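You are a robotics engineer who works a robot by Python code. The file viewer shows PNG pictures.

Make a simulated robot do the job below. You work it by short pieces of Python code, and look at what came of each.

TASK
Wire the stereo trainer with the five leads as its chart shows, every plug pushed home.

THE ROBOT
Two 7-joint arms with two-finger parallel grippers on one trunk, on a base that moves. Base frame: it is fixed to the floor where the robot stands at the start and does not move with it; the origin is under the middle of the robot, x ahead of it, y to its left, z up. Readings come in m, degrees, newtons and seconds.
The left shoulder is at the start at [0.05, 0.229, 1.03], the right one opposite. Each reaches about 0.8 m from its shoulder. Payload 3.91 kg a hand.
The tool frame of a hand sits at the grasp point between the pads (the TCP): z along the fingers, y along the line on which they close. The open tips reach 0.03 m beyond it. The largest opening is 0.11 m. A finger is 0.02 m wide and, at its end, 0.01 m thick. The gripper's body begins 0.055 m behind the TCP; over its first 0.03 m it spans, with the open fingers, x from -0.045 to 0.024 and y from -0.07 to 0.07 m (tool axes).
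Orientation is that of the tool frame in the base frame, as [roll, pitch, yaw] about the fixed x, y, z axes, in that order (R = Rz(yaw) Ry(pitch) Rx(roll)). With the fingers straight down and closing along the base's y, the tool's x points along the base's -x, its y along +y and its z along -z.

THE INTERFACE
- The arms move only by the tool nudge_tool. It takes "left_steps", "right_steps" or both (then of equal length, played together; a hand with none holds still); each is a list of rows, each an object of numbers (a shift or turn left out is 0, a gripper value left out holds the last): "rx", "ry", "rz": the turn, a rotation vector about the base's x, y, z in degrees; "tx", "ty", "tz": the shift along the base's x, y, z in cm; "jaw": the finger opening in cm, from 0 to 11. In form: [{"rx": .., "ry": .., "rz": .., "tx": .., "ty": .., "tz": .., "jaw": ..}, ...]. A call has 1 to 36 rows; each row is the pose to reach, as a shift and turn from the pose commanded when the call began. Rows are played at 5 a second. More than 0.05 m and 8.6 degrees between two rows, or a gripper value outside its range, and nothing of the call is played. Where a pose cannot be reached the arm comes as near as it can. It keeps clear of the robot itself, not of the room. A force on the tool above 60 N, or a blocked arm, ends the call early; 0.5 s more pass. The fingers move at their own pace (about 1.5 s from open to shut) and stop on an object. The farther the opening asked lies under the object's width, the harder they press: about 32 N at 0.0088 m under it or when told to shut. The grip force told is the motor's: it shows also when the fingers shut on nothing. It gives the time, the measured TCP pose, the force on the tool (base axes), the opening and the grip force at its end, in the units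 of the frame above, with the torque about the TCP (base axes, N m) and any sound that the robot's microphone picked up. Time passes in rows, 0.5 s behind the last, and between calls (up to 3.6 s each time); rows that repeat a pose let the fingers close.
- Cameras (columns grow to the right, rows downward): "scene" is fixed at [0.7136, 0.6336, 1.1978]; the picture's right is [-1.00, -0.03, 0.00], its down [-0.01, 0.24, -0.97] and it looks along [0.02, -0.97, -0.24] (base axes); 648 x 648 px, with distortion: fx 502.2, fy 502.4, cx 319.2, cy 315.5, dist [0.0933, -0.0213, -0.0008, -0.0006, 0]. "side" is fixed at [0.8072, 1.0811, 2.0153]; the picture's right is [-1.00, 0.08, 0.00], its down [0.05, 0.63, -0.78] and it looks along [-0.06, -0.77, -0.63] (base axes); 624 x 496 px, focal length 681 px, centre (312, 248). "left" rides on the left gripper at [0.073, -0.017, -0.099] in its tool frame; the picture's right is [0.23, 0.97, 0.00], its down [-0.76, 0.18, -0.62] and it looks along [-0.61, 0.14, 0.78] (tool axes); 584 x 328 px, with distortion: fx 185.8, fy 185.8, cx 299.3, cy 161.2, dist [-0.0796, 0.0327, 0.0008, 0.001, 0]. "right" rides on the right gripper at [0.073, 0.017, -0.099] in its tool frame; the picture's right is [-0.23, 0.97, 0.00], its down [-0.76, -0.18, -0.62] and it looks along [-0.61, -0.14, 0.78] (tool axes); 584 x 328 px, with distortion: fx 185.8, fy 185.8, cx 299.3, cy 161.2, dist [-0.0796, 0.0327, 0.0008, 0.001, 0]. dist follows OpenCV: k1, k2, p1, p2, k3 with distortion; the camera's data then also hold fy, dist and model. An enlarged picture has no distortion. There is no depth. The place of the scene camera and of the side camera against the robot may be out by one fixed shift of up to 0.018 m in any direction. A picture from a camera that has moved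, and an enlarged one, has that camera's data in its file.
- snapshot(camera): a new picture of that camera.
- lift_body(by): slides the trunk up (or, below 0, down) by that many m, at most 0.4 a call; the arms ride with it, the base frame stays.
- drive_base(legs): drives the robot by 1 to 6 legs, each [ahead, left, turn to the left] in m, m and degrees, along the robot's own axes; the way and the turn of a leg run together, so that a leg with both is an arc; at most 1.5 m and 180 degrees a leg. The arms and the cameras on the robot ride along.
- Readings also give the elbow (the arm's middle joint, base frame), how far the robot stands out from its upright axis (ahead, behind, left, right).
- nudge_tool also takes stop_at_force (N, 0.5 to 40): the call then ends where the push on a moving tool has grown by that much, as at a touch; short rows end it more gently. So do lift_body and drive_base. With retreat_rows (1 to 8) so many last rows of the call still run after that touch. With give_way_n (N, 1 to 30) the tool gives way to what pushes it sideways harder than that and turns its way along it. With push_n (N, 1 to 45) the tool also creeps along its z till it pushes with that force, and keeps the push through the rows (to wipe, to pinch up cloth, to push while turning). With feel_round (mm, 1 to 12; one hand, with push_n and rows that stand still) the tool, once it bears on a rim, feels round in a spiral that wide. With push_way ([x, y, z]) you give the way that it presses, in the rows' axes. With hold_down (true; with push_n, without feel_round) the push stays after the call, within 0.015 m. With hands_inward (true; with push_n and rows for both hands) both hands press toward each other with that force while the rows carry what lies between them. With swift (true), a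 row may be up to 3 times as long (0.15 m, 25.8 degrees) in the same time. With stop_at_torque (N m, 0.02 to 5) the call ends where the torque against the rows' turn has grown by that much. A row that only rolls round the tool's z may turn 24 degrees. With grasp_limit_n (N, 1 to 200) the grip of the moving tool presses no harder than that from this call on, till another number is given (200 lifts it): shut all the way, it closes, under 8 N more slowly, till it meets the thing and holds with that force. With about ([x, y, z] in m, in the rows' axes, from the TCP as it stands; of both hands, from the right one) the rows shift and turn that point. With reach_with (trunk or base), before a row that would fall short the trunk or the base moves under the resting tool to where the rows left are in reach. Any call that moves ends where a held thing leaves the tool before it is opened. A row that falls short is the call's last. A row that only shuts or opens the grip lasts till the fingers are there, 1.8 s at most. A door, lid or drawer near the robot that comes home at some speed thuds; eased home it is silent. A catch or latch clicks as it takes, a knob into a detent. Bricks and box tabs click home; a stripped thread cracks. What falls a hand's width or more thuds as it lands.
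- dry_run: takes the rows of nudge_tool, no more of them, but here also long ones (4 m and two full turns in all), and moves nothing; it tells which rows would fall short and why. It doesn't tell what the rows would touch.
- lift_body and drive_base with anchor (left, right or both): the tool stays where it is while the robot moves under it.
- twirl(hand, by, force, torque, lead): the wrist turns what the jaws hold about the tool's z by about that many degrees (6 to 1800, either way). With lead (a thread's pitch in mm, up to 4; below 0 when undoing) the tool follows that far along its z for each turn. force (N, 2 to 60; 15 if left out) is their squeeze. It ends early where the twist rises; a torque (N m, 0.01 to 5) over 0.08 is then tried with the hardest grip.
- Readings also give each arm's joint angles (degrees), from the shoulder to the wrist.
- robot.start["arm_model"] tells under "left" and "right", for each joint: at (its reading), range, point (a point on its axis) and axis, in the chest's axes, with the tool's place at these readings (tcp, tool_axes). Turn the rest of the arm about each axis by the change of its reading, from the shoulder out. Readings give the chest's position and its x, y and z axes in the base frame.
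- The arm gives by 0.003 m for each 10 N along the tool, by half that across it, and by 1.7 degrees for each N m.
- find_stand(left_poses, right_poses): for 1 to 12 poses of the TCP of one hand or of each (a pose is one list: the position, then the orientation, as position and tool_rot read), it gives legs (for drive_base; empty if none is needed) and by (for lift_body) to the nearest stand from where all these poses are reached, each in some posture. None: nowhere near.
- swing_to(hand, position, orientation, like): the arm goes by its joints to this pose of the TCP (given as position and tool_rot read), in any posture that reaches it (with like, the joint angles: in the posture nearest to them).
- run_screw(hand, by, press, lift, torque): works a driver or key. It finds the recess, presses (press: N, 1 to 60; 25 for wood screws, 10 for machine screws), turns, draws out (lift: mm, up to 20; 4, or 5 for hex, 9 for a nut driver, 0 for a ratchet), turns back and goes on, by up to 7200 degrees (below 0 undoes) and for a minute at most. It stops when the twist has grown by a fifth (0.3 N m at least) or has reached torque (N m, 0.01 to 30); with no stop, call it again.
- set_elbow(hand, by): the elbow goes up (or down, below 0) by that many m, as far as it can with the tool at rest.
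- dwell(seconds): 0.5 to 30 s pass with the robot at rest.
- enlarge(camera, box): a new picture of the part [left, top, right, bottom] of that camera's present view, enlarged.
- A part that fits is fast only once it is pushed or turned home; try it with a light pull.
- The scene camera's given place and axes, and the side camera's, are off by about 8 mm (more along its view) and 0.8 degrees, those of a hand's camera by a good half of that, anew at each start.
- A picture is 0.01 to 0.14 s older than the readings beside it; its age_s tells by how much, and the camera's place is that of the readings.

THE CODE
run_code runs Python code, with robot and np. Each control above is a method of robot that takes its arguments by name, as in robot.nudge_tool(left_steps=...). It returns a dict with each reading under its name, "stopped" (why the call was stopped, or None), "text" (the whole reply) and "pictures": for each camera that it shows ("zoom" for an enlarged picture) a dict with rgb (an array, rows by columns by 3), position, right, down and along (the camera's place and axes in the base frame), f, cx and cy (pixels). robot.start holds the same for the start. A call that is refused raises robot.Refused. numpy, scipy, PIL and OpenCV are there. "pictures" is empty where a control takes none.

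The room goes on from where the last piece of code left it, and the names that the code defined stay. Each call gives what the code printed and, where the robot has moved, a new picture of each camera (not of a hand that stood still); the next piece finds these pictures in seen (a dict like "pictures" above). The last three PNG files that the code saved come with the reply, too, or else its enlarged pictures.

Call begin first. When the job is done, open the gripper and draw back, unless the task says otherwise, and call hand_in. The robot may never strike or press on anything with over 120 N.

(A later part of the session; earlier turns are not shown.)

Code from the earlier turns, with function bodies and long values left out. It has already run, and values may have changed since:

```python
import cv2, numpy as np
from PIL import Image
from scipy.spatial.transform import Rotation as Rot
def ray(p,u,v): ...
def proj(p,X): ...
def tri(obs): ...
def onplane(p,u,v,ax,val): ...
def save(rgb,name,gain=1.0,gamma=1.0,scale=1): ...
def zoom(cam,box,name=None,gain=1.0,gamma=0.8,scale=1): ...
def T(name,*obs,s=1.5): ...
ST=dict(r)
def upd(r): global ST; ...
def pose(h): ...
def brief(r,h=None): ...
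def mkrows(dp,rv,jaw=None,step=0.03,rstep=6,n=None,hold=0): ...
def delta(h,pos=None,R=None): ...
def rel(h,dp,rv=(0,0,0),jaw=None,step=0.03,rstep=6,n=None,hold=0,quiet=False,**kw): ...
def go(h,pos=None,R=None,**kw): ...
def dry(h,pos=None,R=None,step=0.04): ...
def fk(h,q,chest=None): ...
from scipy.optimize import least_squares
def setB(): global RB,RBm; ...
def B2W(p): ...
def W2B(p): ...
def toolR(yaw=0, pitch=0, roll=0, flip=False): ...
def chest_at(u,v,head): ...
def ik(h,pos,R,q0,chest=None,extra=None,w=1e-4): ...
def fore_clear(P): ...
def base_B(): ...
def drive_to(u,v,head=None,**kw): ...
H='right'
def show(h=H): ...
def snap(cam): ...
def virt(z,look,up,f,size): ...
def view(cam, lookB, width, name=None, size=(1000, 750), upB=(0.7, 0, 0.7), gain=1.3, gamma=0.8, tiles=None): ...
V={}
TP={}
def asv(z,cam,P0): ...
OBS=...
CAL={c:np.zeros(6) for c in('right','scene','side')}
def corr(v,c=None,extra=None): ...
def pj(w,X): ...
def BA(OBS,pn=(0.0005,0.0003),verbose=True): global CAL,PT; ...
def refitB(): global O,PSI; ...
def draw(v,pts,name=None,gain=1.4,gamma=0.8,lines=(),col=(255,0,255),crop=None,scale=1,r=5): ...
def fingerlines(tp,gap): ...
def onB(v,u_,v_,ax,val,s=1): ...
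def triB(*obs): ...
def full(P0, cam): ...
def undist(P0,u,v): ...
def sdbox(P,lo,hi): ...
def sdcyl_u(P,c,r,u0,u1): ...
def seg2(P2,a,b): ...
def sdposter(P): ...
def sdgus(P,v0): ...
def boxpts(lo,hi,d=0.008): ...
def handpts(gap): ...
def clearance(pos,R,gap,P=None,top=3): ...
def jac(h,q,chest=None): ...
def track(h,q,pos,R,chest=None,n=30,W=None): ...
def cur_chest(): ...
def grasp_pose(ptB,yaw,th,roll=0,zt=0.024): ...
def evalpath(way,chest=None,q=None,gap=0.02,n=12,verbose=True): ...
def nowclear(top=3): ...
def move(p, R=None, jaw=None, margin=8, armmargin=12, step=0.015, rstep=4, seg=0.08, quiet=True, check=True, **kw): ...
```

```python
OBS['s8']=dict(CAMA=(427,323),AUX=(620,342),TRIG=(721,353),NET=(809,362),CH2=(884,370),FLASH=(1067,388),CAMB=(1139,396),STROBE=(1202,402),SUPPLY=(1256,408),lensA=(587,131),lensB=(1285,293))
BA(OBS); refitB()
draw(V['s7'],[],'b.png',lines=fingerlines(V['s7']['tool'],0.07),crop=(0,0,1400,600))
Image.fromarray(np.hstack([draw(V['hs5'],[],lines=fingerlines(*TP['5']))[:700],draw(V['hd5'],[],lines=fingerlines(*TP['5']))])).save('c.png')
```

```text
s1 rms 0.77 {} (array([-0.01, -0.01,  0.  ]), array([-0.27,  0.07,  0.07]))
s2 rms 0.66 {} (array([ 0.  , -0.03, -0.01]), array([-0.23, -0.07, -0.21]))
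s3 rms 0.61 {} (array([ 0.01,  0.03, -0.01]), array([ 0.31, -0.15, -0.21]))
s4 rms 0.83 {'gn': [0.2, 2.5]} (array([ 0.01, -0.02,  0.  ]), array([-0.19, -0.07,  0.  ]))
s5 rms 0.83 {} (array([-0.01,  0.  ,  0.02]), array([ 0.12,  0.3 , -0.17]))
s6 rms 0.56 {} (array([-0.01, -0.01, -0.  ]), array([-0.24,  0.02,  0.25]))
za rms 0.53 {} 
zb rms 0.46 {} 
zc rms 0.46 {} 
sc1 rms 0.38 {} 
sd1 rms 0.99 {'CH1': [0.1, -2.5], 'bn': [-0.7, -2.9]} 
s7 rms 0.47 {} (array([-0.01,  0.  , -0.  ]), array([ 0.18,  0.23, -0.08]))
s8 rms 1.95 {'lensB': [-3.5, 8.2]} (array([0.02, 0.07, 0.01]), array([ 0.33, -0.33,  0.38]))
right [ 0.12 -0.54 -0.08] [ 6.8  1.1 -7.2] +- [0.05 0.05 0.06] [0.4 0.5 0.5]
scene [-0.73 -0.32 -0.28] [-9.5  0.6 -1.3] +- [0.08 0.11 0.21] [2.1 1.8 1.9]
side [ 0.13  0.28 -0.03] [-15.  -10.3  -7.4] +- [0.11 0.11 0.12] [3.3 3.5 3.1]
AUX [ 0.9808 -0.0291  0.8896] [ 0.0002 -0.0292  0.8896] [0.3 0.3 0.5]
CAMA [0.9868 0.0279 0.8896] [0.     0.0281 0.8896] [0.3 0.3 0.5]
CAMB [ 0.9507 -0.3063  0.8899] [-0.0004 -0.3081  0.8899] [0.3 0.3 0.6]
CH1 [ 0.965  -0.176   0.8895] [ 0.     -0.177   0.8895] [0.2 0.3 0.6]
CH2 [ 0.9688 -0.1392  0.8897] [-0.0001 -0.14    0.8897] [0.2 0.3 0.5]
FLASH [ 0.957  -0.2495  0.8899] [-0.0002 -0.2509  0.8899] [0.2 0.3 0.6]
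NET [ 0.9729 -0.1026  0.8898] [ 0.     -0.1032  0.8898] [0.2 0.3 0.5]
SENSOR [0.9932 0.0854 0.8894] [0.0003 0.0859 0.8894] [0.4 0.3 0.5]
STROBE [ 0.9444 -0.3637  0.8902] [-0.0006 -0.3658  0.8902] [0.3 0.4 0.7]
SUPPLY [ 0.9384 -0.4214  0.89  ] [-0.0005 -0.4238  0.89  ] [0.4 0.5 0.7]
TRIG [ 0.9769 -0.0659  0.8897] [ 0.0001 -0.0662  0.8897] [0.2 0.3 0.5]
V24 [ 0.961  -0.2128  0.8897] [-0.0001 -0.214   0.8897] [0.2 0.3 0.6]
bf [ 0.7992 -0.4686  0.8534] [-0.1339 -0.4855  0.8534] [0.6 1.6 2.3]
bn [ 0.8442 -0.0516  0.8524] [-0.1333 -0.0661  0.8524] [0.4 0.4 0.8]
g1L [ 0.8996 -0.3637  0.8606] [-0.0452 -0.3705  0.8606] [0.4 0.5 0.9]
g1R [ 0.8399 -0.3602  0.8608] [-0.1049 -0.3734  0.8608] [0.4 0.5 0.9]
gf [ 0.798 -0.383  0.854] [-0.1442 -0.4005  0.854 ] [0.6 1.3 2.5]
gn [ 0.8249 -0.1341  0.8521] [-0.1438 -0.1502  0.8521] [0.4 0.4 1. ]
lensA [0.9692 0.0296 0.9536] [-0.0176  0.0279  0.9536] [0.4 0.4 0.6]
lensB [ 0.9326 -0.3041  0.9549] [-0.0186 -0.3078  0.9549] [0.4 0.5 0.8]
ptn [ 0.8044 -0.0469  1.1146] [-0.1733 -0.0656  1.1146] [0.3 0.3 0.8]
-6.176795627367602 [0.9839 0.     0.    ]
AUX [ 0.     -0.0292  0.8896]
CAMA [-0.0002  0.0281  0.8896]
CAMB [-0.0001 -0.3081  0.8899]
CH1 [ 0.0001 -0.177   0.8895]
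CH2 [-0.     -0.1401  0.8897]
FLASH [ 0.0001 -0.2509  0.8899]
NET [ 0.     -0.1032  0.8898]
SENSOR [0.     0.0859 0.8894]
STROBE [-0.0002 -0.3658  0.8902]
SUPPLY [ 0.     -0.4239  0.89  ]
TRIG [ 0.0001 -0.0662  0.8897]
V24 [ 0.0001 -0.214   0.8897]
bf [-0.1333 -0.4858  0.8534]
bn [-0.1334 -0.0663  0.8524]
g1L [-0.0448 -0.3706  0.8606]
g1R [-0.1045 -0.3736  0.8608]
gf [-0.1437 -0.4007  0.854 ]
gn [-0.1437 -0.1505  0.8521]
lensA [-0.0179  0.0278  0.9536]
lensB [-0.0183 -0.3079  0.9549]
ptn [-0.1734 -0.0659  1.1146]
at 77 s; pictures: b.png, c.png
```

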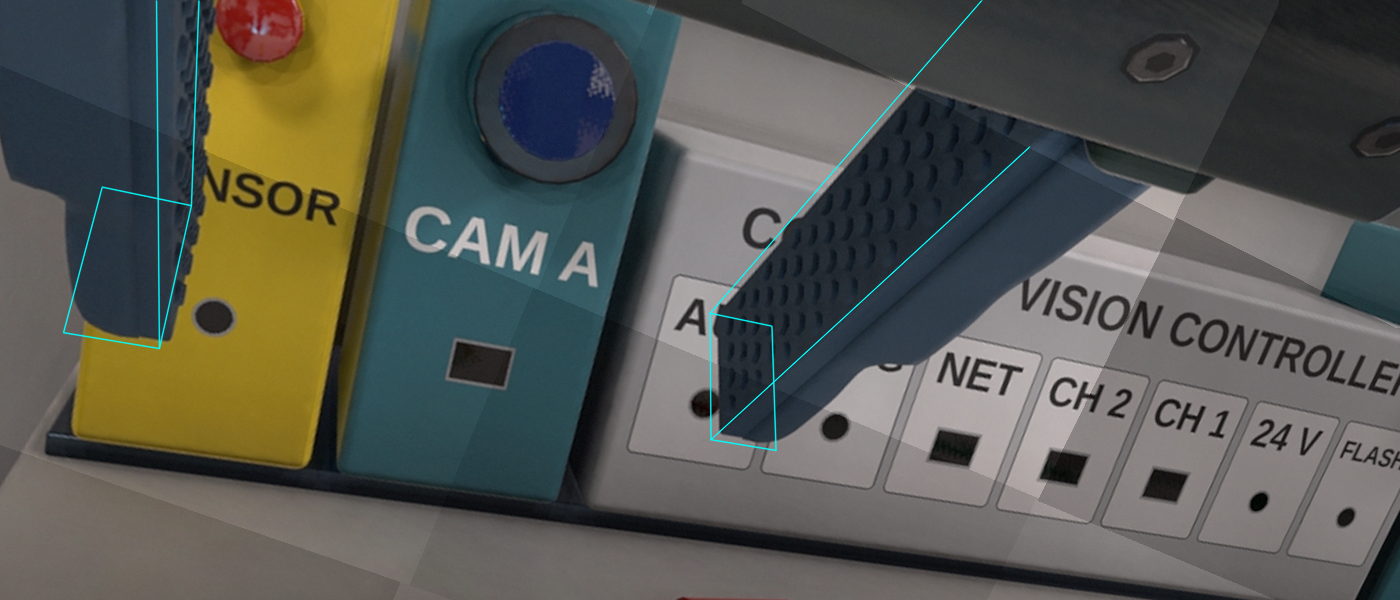

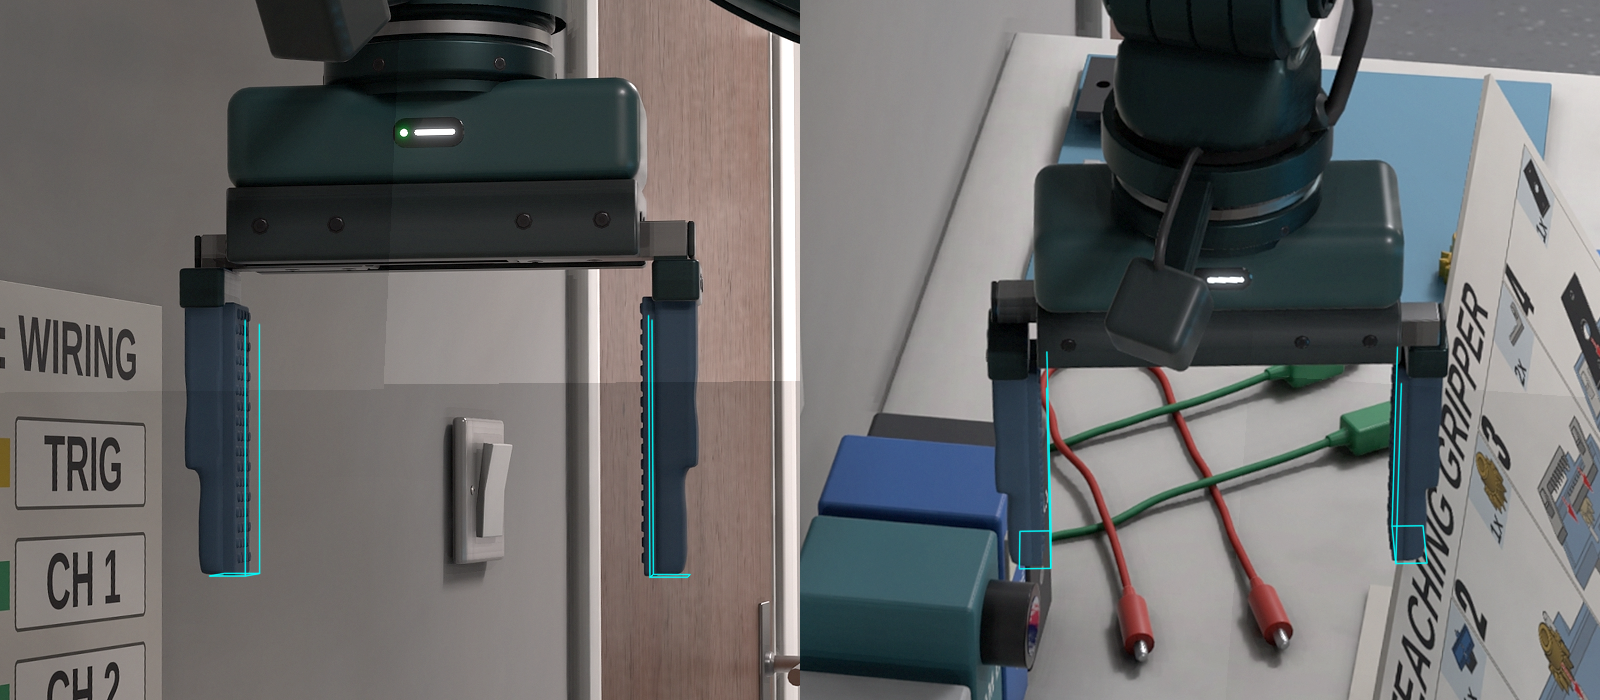

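```python
import inspect
OBS['s8'].pop('lensB')
KNOWN=[('s7',V['s7']['tool'],[0.0095,-0.035,0.0295],(719,432),2.5),('s7',V['s7']['tool'],[-0.0095,-0.035,0.0295],(716,314),2.5),('s7',V['s7']['tool'],[0.0095,0.035,0.0295],(172,339),2),
 ('s3',V['s3']['tool'],[0.0095,-0.055,0.0295],(1111,249),2.5),('s3',V['s3']['tool'],[-0.0095,-0.055,0.0295],(1093,151),2.5),('s3',V['s3']['tool'],[0.0095,0.055,0.0295],(409,262),2.5),('s3',V['s3']['tool'],[-0.0095,0.055,0.0295],(413,147),2.5),
 ('hs5',TP['5'][0],[-0.0095,0.055,0.03],(250,574),1.5),('hs5',TP['5'][0],[-0.0095,-0.055,0.03],(642,575),1.5),
 ('hd5',TP['5'][0],[0.0095,0.055,0.03],(243,566),2),('hd5',TP['5'][0],[0.0095,-0.055,0.03],(592,560),2)]
def BA(OBS,pn=(0.0006,0.0004),verbose=True):
    global CAL,PT
    names=sorted({n for o in OBS.values() for n in o}); names=[n for n in names if sum(n in o for o in OBS.values())>1]
    X0={n:tri([(corr(V[k]),*o[n]) for k,o in OBS.items() if n in o])[0] for n in names}
    cams=list(CAL); hv=[k for k in OBS if V[k]['cam']=='right']
    x0=np.concatenate([CAL[c] for c in cams]+[X0[n] for n in names]+[np.zeros(6)]*len(hv))
    n0=18+3*len(names)
    def f(x,rep=False):
        C={c:x[6*i:6*i+6] for i,c in enumerate(cams)}; X={n:x[18+3*i:21+3*i] for i,n in enumerate(names)}
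        E={k:x[n0+6*i:n0+6*i+6] for i,k in enumerate(hv)}
        e=[]
        for k,o in OBS.items():
            w=corr(V[k],C[V[k]['cam']],E.get(k)); ns=[n for n in o if n in X]
            d=np.atleast_2d(pj(w,np.array([X[n] for n in ns])))-np.array([o[n] for n in ns])
            e+=list((d/np.array([[0.8 if n.isupper() else 1.8] for n in ns])).ravel())
            if rep: print(k,'rms %.2f'%np.sqrt((d**2).mean()),{n:q.round(1).tolist() for n,q in zip(ns,d) if np.abs(q).max()>2.5},'' if k not in E else (np.degrees(E[k][:3]).round(2),(E[k][3:]*1000).round(2)))
        for k,(p,R),pt,q,sg in KNOWN:
            d=pj(corr(V[k],C[V[k]['cam']]),p+R.apply(pt))-q; e+=list(d/sg)
            if rep: print(' known',k,d.round(1),end='')
        for c in cams: e+=list(C[c]/np.array([0.012]*3+[0.012]*3))
        for k in hv: e+=list(E[k]/np.array([pn[0]]*3+[pn[1]]*3))
        return np.array(e)
    s=least_squares(f,x0,loss='soft_l1',f_scale=2,x_scale=0.001)
    f(s.x,verbose); print()
    for i,c in enumerate(cams):
        CAL[c]=s.x[6*i:6*i+6]; print(c,np.degrees(CAL[c][:3]).round(2),(CAL[c][3:]*1000).round(1))
    PT={n:s.x[18+3*i:21+3*i] for i,n in enumerate(names)}
BA(OBS); refitB()
print('yellow near',triB(('zb',250/1.5,670/1.5),('s2',451,557),('s6',176,388),('sd1',495,1040)))
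for n,(a,b) in dict(front=(451,630),back=(452,703),boot=(453,729)).items(): print(n,onB(V['s2'],a,b,2,0.865 if n!='boot' else 0.858))
for n,(a,b) in dict(tip=(250,670),front=(462,690),back=(697,708),boot=(772,714),ft=(487,627),fb=(470,750)).items(): print(n,onB(V['zb'],a,b,1,0.076,1.5))
```

```text
s1 rms 0.86 {} (array([-0.  , -0.01,  0.01]), array([-0.38,  0.03,  0.04]))
s2 rms 0.65 {} (array([ 0.01, -0.04, -0.01]), array([-0.28, -0.19, -0.29]))
s3 rms 0.66 {} (array([ 0.  ,  0.03, -0.02]), array([ 0.24, -0.04, -0.33]))
s4 rms 0.85 {'gn': [0.3, 2.6]} (array([ 0.01, -0.02, -0.  ]), array([-0.27,  0.03,  0.08]))
s5 rms 0.89 {} (array([-0.01, -0.01,  0.02]), array([-0.12,  0.38, -0.29]))
s6 rms 0.61 {} (array([-0.02, -0.01, -0.01]), array([-0.47,  0.26,  0.32]))
za rms 0.40 {} 
zb rms 1.01 {} 
zc rms 0.48 {} 
sc1 rms 0.67 {} 
sd1 rms 0.90 {'CH1': [0.2, -2.7]} 
s7 rms 0.58 {} (array([-0.01, -0.  , -0.  ]), array([-0.02,  0.18, -0.11]))
s8 rms 0.48 {} (array([0.02, 0.06, 0.01]), array([ 0.15, -0.36,  0.52]))
 known s7 [-2.3  1.1] known s7 [-0.4 -0.9] known s7 [-5.6  1.1] known s3 [ 0.7 -1.5] known s3 [-2.1 -7.1] known s3 [ 2.2 -1.5] known s3 [2.3 2.9] known hs5 [0.9 0.9] known hs5 [ 0.6 -1.7] known hd5 [ 3.7 -0.6] known hd5 [-0.7 -0.2]
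right [ 0.06 -0.57 -0.15] [ 7.5  0.5 -7.3]
scene [-0.69 -0.53  0.07] [-4.8  2.2 -3.9]
side [0.15 0.13 0.1 ] [-10.   -9.   -8.1]
-6.150263303679533 [0.9837 0.     0.    ]
AUX [ 0.     -0.029   0.8893]
CAMA [-0.0002  0.0284  0.8893]
CAMB [-0.0001 -0.3079  0.89  ]
CH1 [ 0.0001 -0.1768  0.8895]
CH2 [-0.0001 -0.1398  0.8896]
FLASH [ 0.0001 -0.2507  0.8899]
NET [ 0.     -0.1029  0.8896]
SENSOR [0.0001 0.0863 0.8889]
STROBE [-0.0002 -0.3656  0.8903]
SUPPLY [ 0.0001 -0.4236  0.8902]
TRIG [ 0.     -0.066   0.8895]
V24 [ 0.0001 -0.2138  0.8897]
bf [-0.1332 -0.486   0.8526]
bn [-0.1335 -0.0661  0.8514]
g1L [-0.0447 -0.3705  0.8604]
g1R [-0.1044 -0.3736  0.8602]
gf [-0.1436 -0.4004  0.8544]
gn [-0.1437 -0.1503  0.8517]
lensA [-0.0182  0.0282  0.9534]
lensB [-0.0183 -0.3078  0.9541]
ptn [-0.1737 -0.0656  1.1138]
yellow near (array([-0.1018,  0.0762,  0.8551]), [0.1, 0.4, 0.4, 0.2])
front [-0.1318  0.0759  0.865 ]
back [-0.1595  0.0765  0.865 ]
boot [-0.1692  0.0773  0.858 ]
tip [-0.1017  0.076   0.8551]
front [-0.1297  0.076   0.8546]
back [-0.1603  0.076   0.8546]
boot [-0.17    0.076   0.8546]
ft [-0.1334  0.076   0.8638]
fb [-0.1302  0.076   0.8461]
at 77 s; pictures: none, as the robot has not moved
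```

```python
ZT=0.848
def plugpose(ptB,yaw,th,roll=0,zt=0.027):
    return grasp_pose(ptB,yaw,th,roll,zt)
move(*plugpose([-0.149,0.076,0.95],0,22),jaw=3.2)
move(*plugpose([-0.149,0.076,0.885],0,22))
v1=view('right',[-0.14,0.076,0.856],0.12,size=(800,700))
v2=view('scene',[-0.14,0.076,0.875],0.12,size=(800,700),upB=(0,0,1))
def fl(): return fingerlines(pose(H),ST[H+'_finger_gap'])
ax=[B2W([-0.1018,0.0762,0.8555]),B2W([-0.17,0.0765,0.8555])]
Image.fromarray(np.hstack([draw(v1,[],lines=fl()+[ax],gain=1.6),draw(v2,[],lines=fl()+[ax],gain=1.6)])).save('a.png')
```

```text
at [-0.1571  0.0753  0.9749] err mm [ 2.  -0.7 -0.1] deg [0.1 0.2 0.2] q [86.9, 57.9, -110.3, 104.9, -118.0, 55.5, -120.6] F [0.1, 0.9, 0.2] gap 0.0318 [(79.0, 'body', 'poster'), (99.0, 'wrist', 'poster')]
at [-0.1605  0.0772  0.9118] err mm [-1.4  1.2  1.8] deg [-0.  -0.  -0.1] q [78.7, 54.1, -111.7, 99.3, -125.6, 49.2, -115.6] F [0.1, -0.2, -0.4] gap 0.0318 [(83.5, 'body', 'poster'), (84.1, 'forearm', 'poster')]
at 81 s; pictures: scene, right, side, a.png
```

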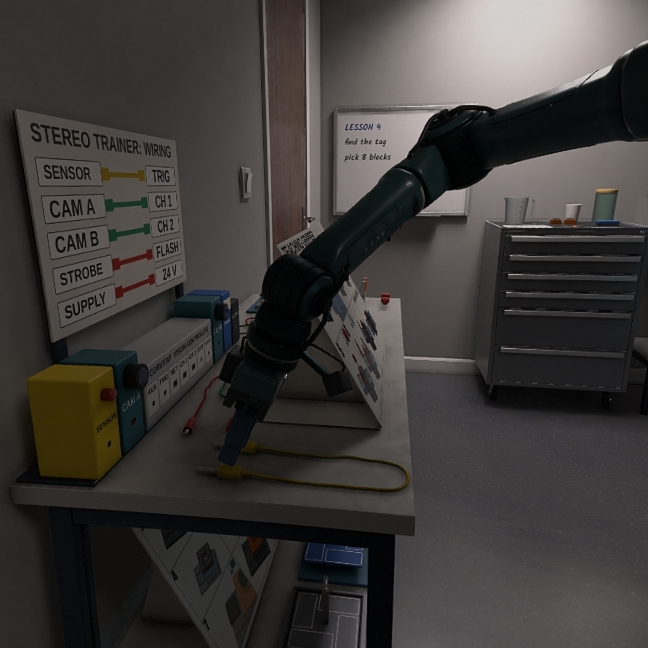

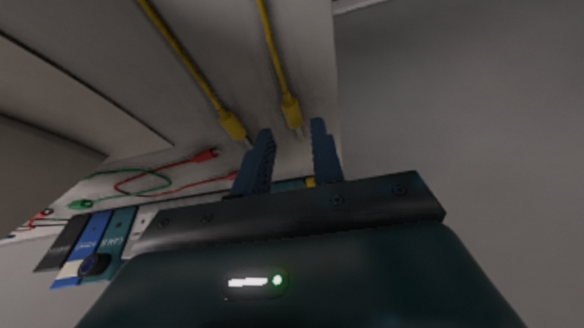

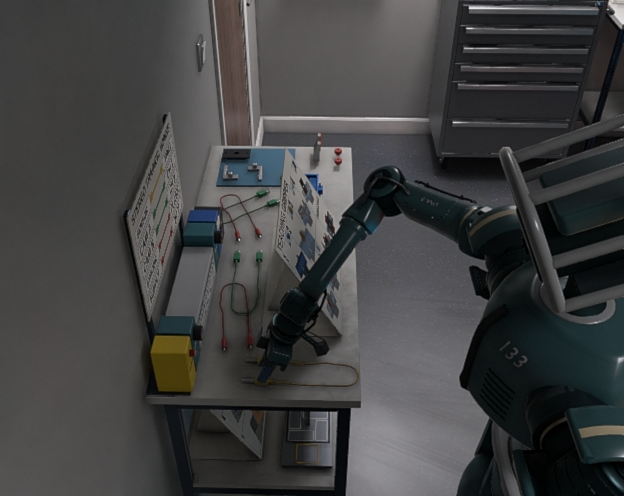

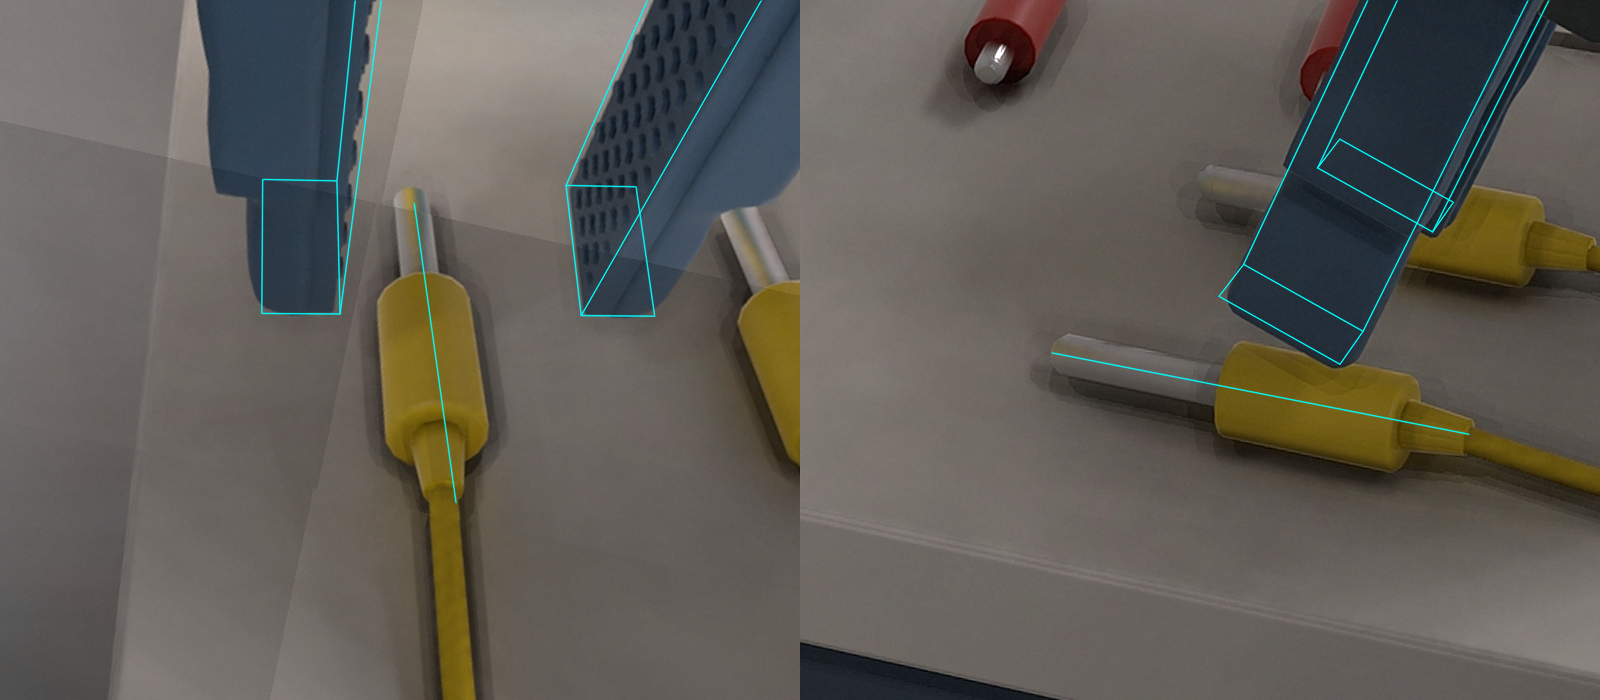

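```python
for k in ['s1','s2','s3','s4','s5','s6','s7','s8']:
    p,R=V[k]['tool']; print(k,R.inv().apply(V[k]['position']-p),R.inv().apply(V[k]['base']['along']))
for i in range(3):
    r=upd(robot.dwell(seconds=0.5)); print(W2B(r['right_position']),r['right_tool_rot'],r['right_force'])
for i in range(4):
    r=rel(H,[0,0,-0.004],quiet=True); print(W2B(r['right_position']),r['right_tool_rot'],r['right_force'],W2B(fk(H,r['right_joint angles'])[1]))
```

```text
s1 [ 0.0725  0.0179 -0.099 ] [-0.6095 -0.1413  0.7801]
s2 [ 0.0724  0.0167 -0.0989] [-0.6088 -0.1391  0.7811]
s3 [ 0.0719  0.0163 -0.0984] [-0.6072 -0.1426  0.7817]
s4 [ 0.0721  0.0147 -0.0998] [-0.6069 -0.1415  0.7821]
s5 [ 0.0712  0.0187 -0.0994] [-0.6057 -0.1416  0.7829]
s6 [ 0.0734  0.0189 -0.0993] [-0.6093 -0.1418  0.7802]
s7 [ 0.0706  0.0157 -0.0972] [-0.6046 -0.1433  0.7835]
s8 [ 0.0714  0.016  -0.0991] [-0.6065 -0.1427  0.7822]
[-0.1604  0.0773  0.9117] [-179.9, 22.0, 173.6] [-0.5, 0.7, 0.1]
[-0.1605  0.0771  0.9117] [-179.9, 22.0, 173.6] [0.7, 0.4, 0.3]
[-0.1604  0.0772  0.9118] [-179.9, 22.0, 173.6] [-0.2, 0.6, -0.1]
[-0.1614  0.0784  0.9064] [-179.9, 22.0, 173.6] [-0.1, 0.1, 0.0] [-0.1615  0.0758  0.9054]
[-0.1607  0.0755  0.9023] [-179.9, 22.0, 173.6] [0.4, -0.1, 0.3] [-0.1602  0.0749  0.9024]
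[-0.1604  0.0751  0.8993] [179.9, 21.8, 173.7] [0.0, 0.1, 0.0] [-0.1602  0.0736  0.8981]
[-0.161   0.0755  0.8939] [179.9, 21.8, 173.7] [0.6, 0.2, -0.1] [-0.1606  0.0738  0.8936]
at 85 s; pictures: scene, right, side
```

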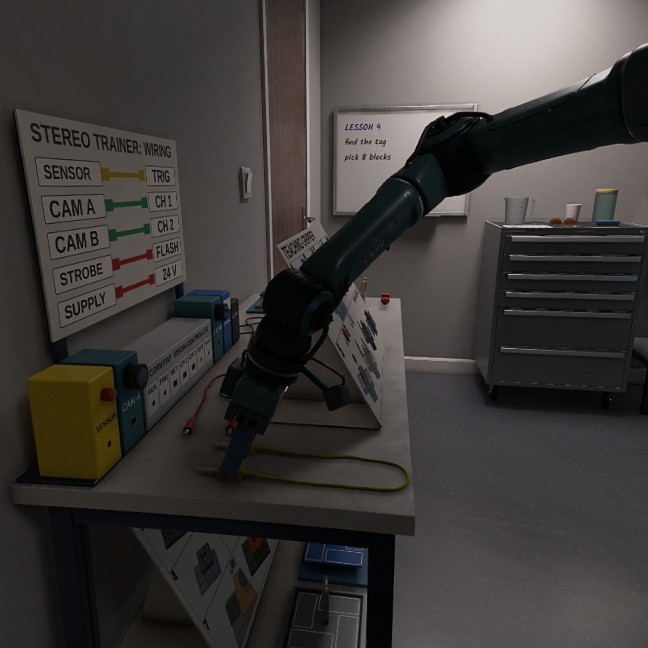

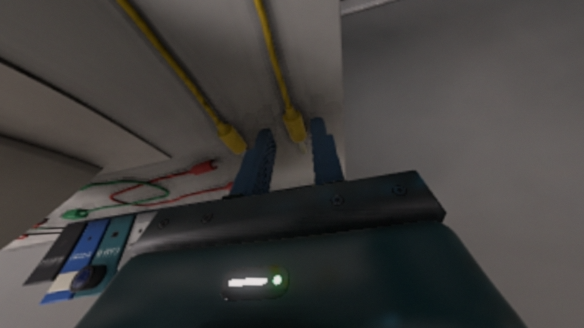

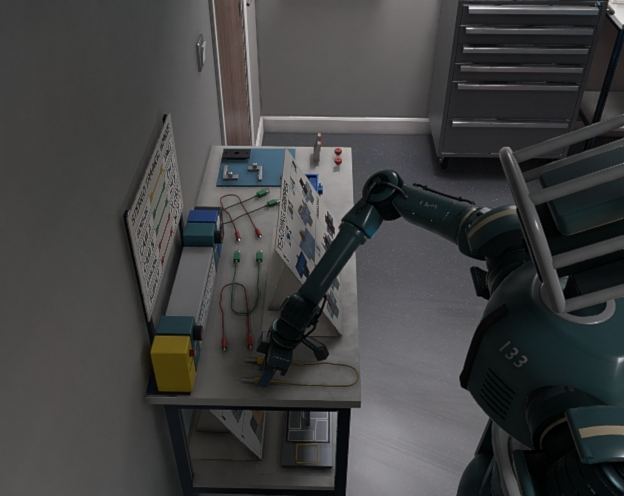

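```python
print(list(r['pictures']))
def camR(b):
    M=np.array([b['right'],b['down'],b['along']]).T; U,_,Vt=np.linalg.svd(M); return Rot.from_matrix(U@Vt)
MS=[(V[k]['tool'][1].inv().apply(V[k]['position']-V[k]['tool'][0]),V[k]['tool'][1].inv()*camR(V[k]['base'])) for k in ['s1','s2','s3','s4','s5','s6','s7','s8']]
def rawpose(h): return np.array(ST[h+'_position'],float), Rot.from_euler('xyz',ST[h+'_tool_rot'],degrees=True)
def addMS(p):
    a,R=rawpose('right'); MS.append((R.inv().apply(p['position']-a),R.inv()*camR(p)))
for i in range(10):
    r=rel(H,[0,0,0.004*(1 if i%2==0 else -1)],quiet=True); p=snap('right'); addMS(p)
    print(W2B(p['position']),W2B(r['right_position']))
M=np.array([m[0] for m in MS]); print(M.mean(0),M.std(0))
MR=Rot.concatenate([m[1] for m in MS]).mean(); print(MR.as_matrix().T)
```

```text
[]
[-0.264   0.0933  0.9631] [-0.1606  0.0753  0.8978]
[-0.2645  0.0942  0.9579] [-0.1605  0.0762  0.8946]
[-0.2634  0.0936  0.962 ] [-0.1609  0.0758  0.8976]
[-0.2637  0.0931  0.9579] [-0.1595  0.0777  0.8921]
[-0.2633  0.0932  0.9614] [-0.1594  0.0765  0.8961]
[-0.2628  0.0938  0.9565] [-0.161   0.077   0.8918]
[-0.2641  0.0934  0.9626] [-0.1597  0.0763  0.8967]
[-0.264   0.0933  0.9581] [-0.1605  0.0762  0.8942]
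[-0.2638  0.0933  0.9622] [-0.159   0.076   0.8978]
[-0.2636  0.0937  0.9575] [-0.1613  0.0767  0.892 ]
[ 0.0718  0.0168 -0.0989] [0.0008 0.0011 0.0009]
[[-0.2273  0.9738  0.0004]
 [-0.7614 -0.1775 -0.6235]
 [-0.6071 -0.142   0.7818]]
at 91 s; pictures: scene, side
```

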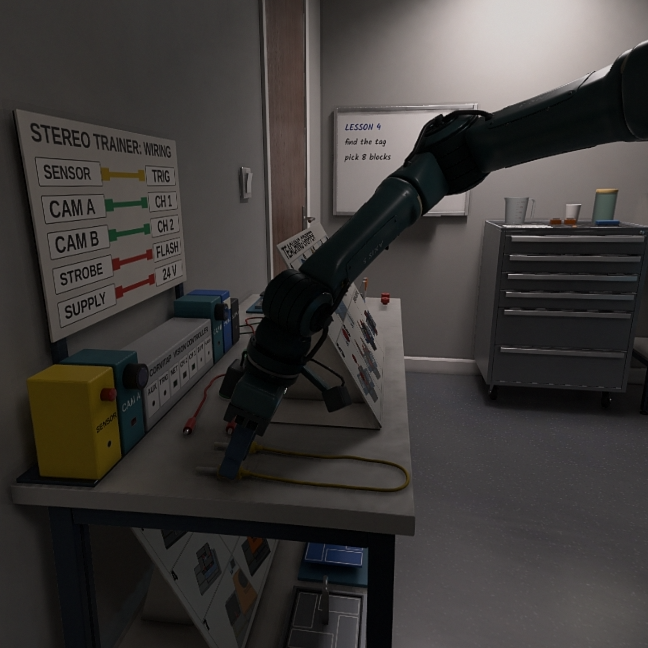

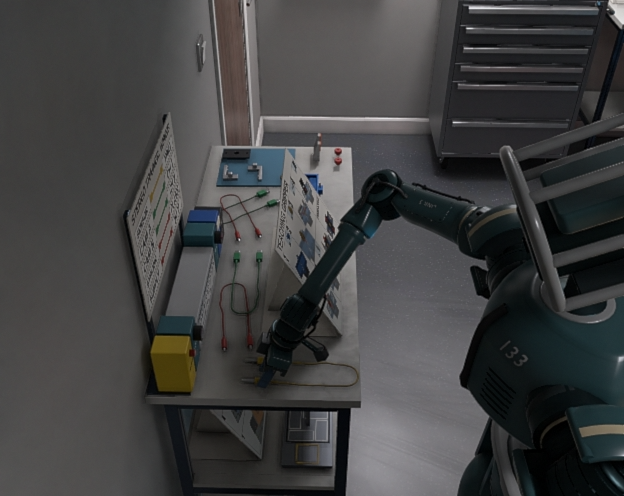

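```python
MP=np.array([0.0725,0.017,-0.099])
def toolfromcam(pos,b):
    R=camR(b)*MR.inv(); return np.array(pos)-R.apply(MP),R
_pc={}
def pose(h):
    if h!='right': return rawpose(h)
    key=(tuple(ST['right_position']),ST['time'])
    if _pc.get('key')!=key:
        p=snap('right'); a,R=toolfromcam(p['position'],p); b,Rb=rawpose('right')
        _pc['key']=key; _pc['v']=(0.8*a+0.2*b,Rot.concatenate([R,Rb]).mean([0.75,0.25]))
    return _pc['v']
for k in ['s1','s2','s3','s4','s5','s6','s7','s8']: V[k]['tool']=toolfromcam(V[k]['position'],V[k]['base'])
KNOWN=[(k,V['s5' if k in('hs5','hd5') else k]['tool'],pt,q,sg) for k,_,pt,q,sg in KNOWN]
BA(OBS); refitB()
print(W2B(pose(H)[0]))
```

```text
s1 rms 0.76 {} (array([-0.  , -0.01,  0.  ]), array([-0.29,  0.07,  0.11]))
s2 rms 0.63 {} (array([ 0.  , -0.04, -0.01]), array([-0.36, -0.09, -0.4 ]))
s3 rms 0.63 {} (array([ 0.01,  0.04, -0.02]), array([ 0.52, -0.14, -0.33]))
s4 rms 0.80 {'gn': [0.2, 2.5]} (array([ 0.  , -0.02,  0.  ]), array([-0.2 ,  0.01, -0.03]))
s5 rms 0.80 {} (array([-0.01,  0.01,  0.03]), array([ 0.23,  0.37, -0.28]))
s6 rms 0.58 {} (array([ 0.  , -0.01,  0.  ]), array([-0.21, -0.17,  0.27]))
za rms 0.31 {} 
zb rms 1.17 {} 
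zc rms 0.39 {} 
sc1 rms 0.52 {} 
sd1 rms 0.89 {'CH1': [0.2, -2.7]} 
s7 rms 0.58 {} (array([-0.01, -0.01,  0.  ]), array([ 0.05,  0.3 , -0.41]))
s8 rms 0.45 {} (array([0.01, 0.06, 0.  ]), array([ 0.26, -0.35,  0.44]))
 known s7 [-2.7 -0.1] known s7 [-0.7 -0.7] known s7 [1.5 1.3] known s3 [-0.5 -0.9] known s3 [-3.1 -6.7] known s3 [ 1.3 -1. ] known s3 [1.5 3.4] known hs5 [ 0.1 -0. ] known hs5 [ 0.6 -0.9] known hd5 [ 1.9 -1.1] known hd5 [-2. -0.]
right [ 0.14 -0.5  -0.1 ] [ 6.6  1.1 -6.5]
scene [-0.81 -0.47 -0.21] [-6.8 -0.5 -2.1]
side [ 0.07  0.26 -0.08] [-14.7 -12.3  -5.7]
-6.137005960288313 [0.9838 0.     0.    ]
AUX [ 0.     -0.0294  0.8896]
CAMA [-0.0002  0.0278  0.8896]
CAMB [-0.0001 -0.3079  0.8898]
CH1 [ 0.0001 -0.177   0.8895]
CH2 [-0.0001 -0.14    0.8897]
FLASH [ 0.0001 -0.2507  0.8899]
NET [-0.     -0.1033  0.8898]
SENSOR [0.0001 0.0856 0.8893]
STROBE [-0.0001 -0.3656  0.8901]
SUPPLY [ 0.0001 -0.4235  0.8898]
TRIG [ 0.     -0.0663  0.8897]
V24 [ 0.0001 -0.2139  0.8897]
bf [-0.1331 -0.4855  0.853 ]
bn [-0.1334 -0.0664  0.8522]
g1L [-0.0447 -0.3704  0.8604]
g1R [-0.1044 -0.3734  0.8605]
gf [-0.1435 -0.4004  0.854 ]
gn [-0.1436 -0.1505  0.8521]
lensA [-0.0179  0.0276  0.9536]
lensB [-0.0181 -0.3078  0.954 ]
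ptn [-0.1731 -0.0661  1.1145]
[-0.1599  0.0764  0.8926]
at 91 s; pictures: none, as the robot has not moved
```

```python
def lowz():
    p,R=pose(H); g=ST[H+'_finger_gap']/2
    return min((p+R.apply([x,y,0.03]))[2] for x in(-0.01,0.01) for y in(-g-0.008,g+0.008))
p,R=plugpose([-0.149,0.0765,0.8625],0,22)
move(p,R,step=0.003)
print('low',lowz())
r=rel(H,[0,0,-0.014],n=20,stop_at_force=2.5); print('low',lowz(),W2B(pose(H)[0]))
```

```text
at [-0.1597  0.0764  0.8876] err mm [-0.6 -0.1  0.1] deg [-0.   0.  -0.2] q [76.3, 52.0, -112.8, 95.8, -127.4, 46.1, -114.4] F [0.1, 0.3, 0.4] gap 0.0318 [(77.8, 'forearm', 'poster'), (86.3, 'body', 'poster')]
low 0.8560205483382906
t 94.8 stopped: stopped in row 13 (right hand): the force on the tool changed by as much as was asked; the commanded pose now lies on the row's line, as far along as the tool got
  right [0.8325, 0.0945, 0.8828] [-180.0, 22.0, 173.7] F [0.4, 0.6, -0.1] gap 0.0318 gf 0.1 q [75.5, 51.6, -112.8, 95.0, -128.0, 45.5, -114.0] elb [0.5721, -0.061, 1.2244]
  # right joints allow a turn about the tool's z of: [340.0, -80.0]
  # stops so far: 1
  # stopped in row 13 (right hand): the force on the tool changed by as much as was asked; the commanded pose now lies on the row's line, as far along as the tool got
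low 0.8497272463994415 [-0.16    0.0776  0.8813]
at 95 s; pictures: scene, right, side
```

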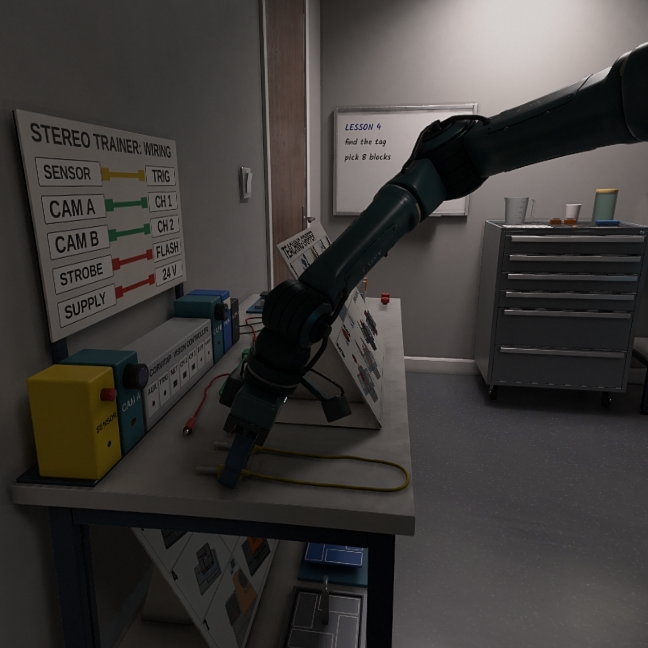

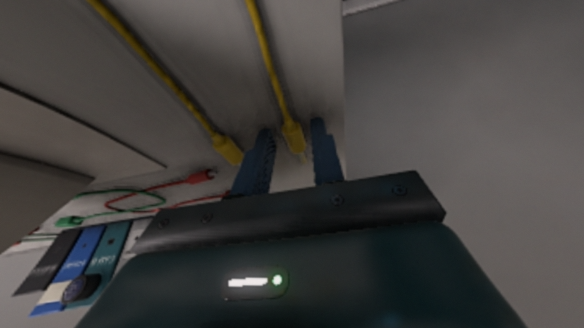

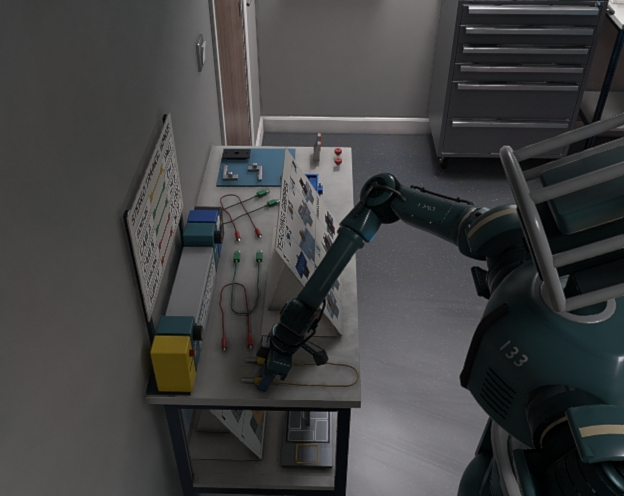

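```python
ZT=0.849
r=rel(H,[0,0,0],jaw=0,n=1,hold=3)
def pair(lookB,name='a.png',w1=0.09,w2=0.09,cam2='scene',lines=(),pts=(),gain=1.6,fingers=False):
    a=view('right',lookB,w1,size=(800,700)); b=view(cam2,lookB,w2,size=(800,700),upB=(0,0,1))
    L=list(lines)+(fl() if fingers else [])
    Image.fromarray(np.hstack([draw(a,pts,lines=L,gain=gain),draw(b,pts,lines=L,gain=gain)])).save(name); return a,b
a,b=pair([-0.14,0.076,0.857])
```

```text
t 96.1 stopped: None
  right [0.8336, 0.0916, 0.8825] [-180.0, 22.0, 173.7] F [-1.0, -0.8, 1.3] gap 0.0134 gf 31.8 q [75.6, 51.7, -112.8, 95.1, -127.8, 45.6, -114.2] elb [0.5704, -0.0567, 1.2245]
  # right joints allow a turn about the tool's z of: [340.0, -80.0]
  # stops so far: 1
at 96 s; pictures: scene, right, side, a.png
```

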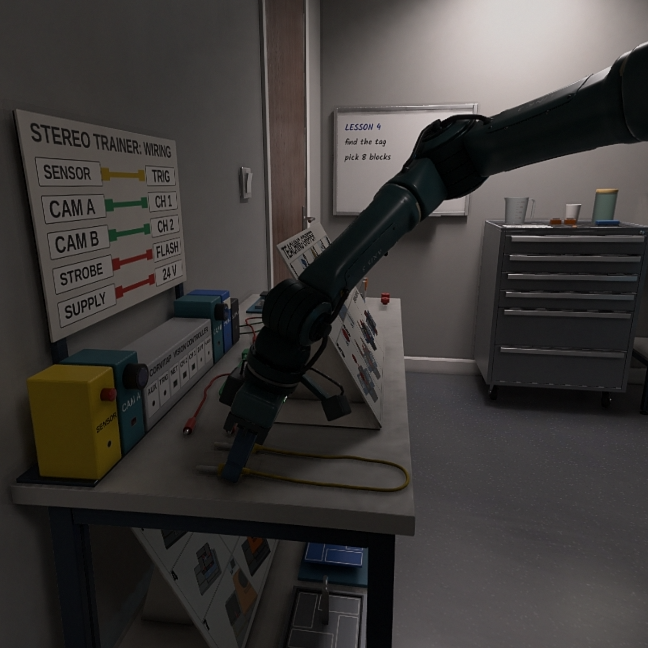

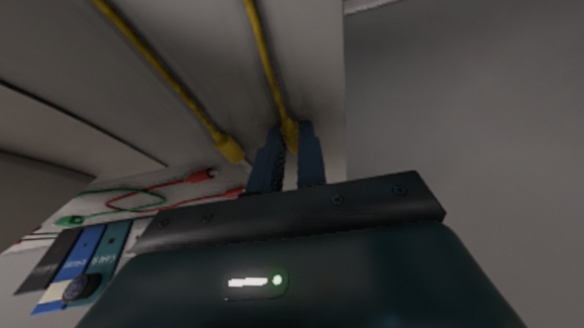

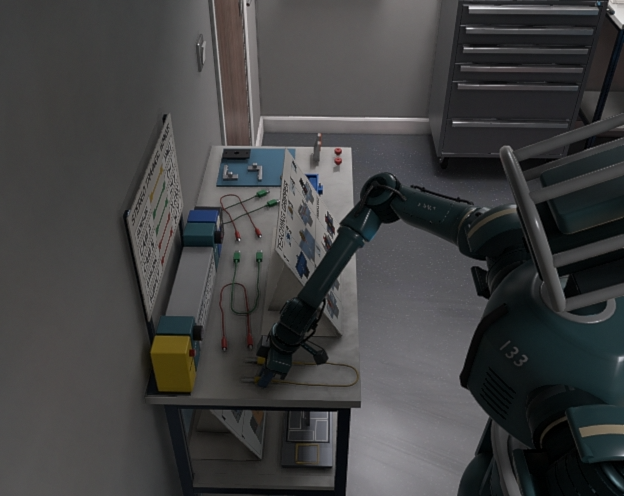

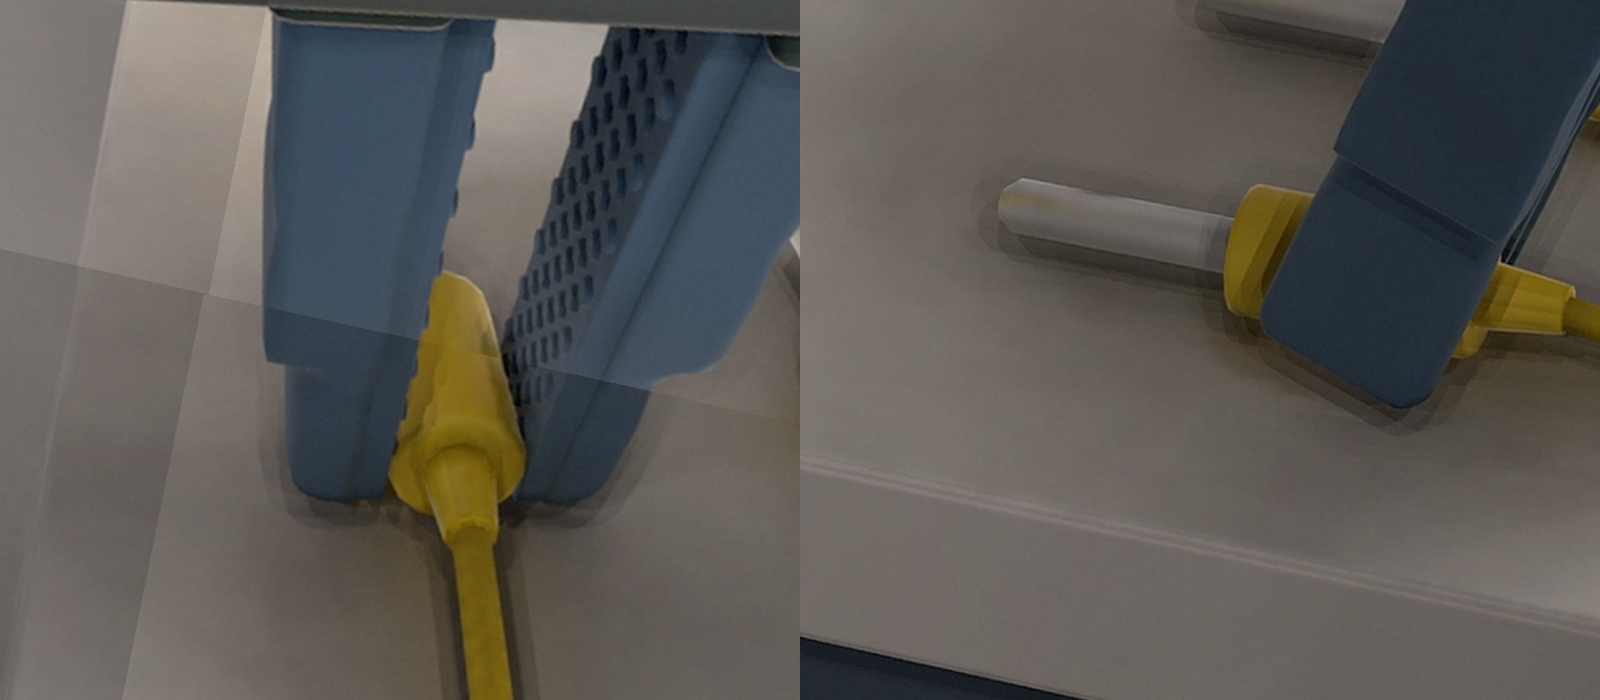

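```python
def SB(n): return W2B(PT[n])
p,R=pose(H)
tipW=B2W([-0.1018,0.0765,0.857]); TIP=R.inv().apply(tipW-p); TIP[1]=0; AX=R.inv().apply(RBm@[1,0,0]); print(TIP,AX)
def tipB(): 
    p,R=pose(H); return W2B(p+R.apply(TIP))
def tip_to(B,R=None,**kw):
    R=pose(H)[1] if R is None else R
    return move(B2W(B)-R.apply(TIP),R,**kw)
tip_to([-0.10,0.078,0.89],toolR(0,22),step=0.008)
tip_to(SB('SENSOR')+[-0.012,0,0],toolR(0,22),step=0.01)
def axline(L=0.07):
    p,R=pose(H); return [p+R.apply(TIP),p+R.apply(TIP-AX*L)]
def sockline(n,L=0.07): return [PT[n],PT[n]-RBm@[L,0,0]]
a,b=pair(SB('SENSOR')+[-0.025,0,0],w2=0.1,lines=[sockline('SENSOR')],pts=[axline()[0]])
c=view('side',SB('SENSOR')+[-0.025,0,0],0.12,size=(800,700),upB=(0,-1,0.5)); draw(c,[axline()[0]],'b.png',lines=[sockline('SENSOR')],gain=1.6)
```

```text
[-0.0434  0.      0.0434] [-0.9275  0.0038  0.3737]
at [-0.1586  0.0799  0.9143] err mm [-2.2  1.9  0.3] deg [0.1 0.1 0.2] q [79.2, 53.9, -111.8, 99.3, -125.0, 49.2, -116.3] F [-0.7, 0.3, -0.6] gap 0.0134 [(85.7, 'body', 'poster'), (86.1, 'forearm', 'poster')]
at [-0.0687  0.0866  0.9132] err mm [-0.3  1.  -0.1] deg [ 0.1  0.2 -0.3] q [78.3, 40.7, -108.3, 75.0, -110.6, 46.6, -131.6] F [-1.0, -0.4, 0.6] gap 0.0133 [(33.0, 'body', 'camA'), (40.4, 'body', 'sensor')]
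at 101 s; pictures: scene, right, side, a.png, b.png
```

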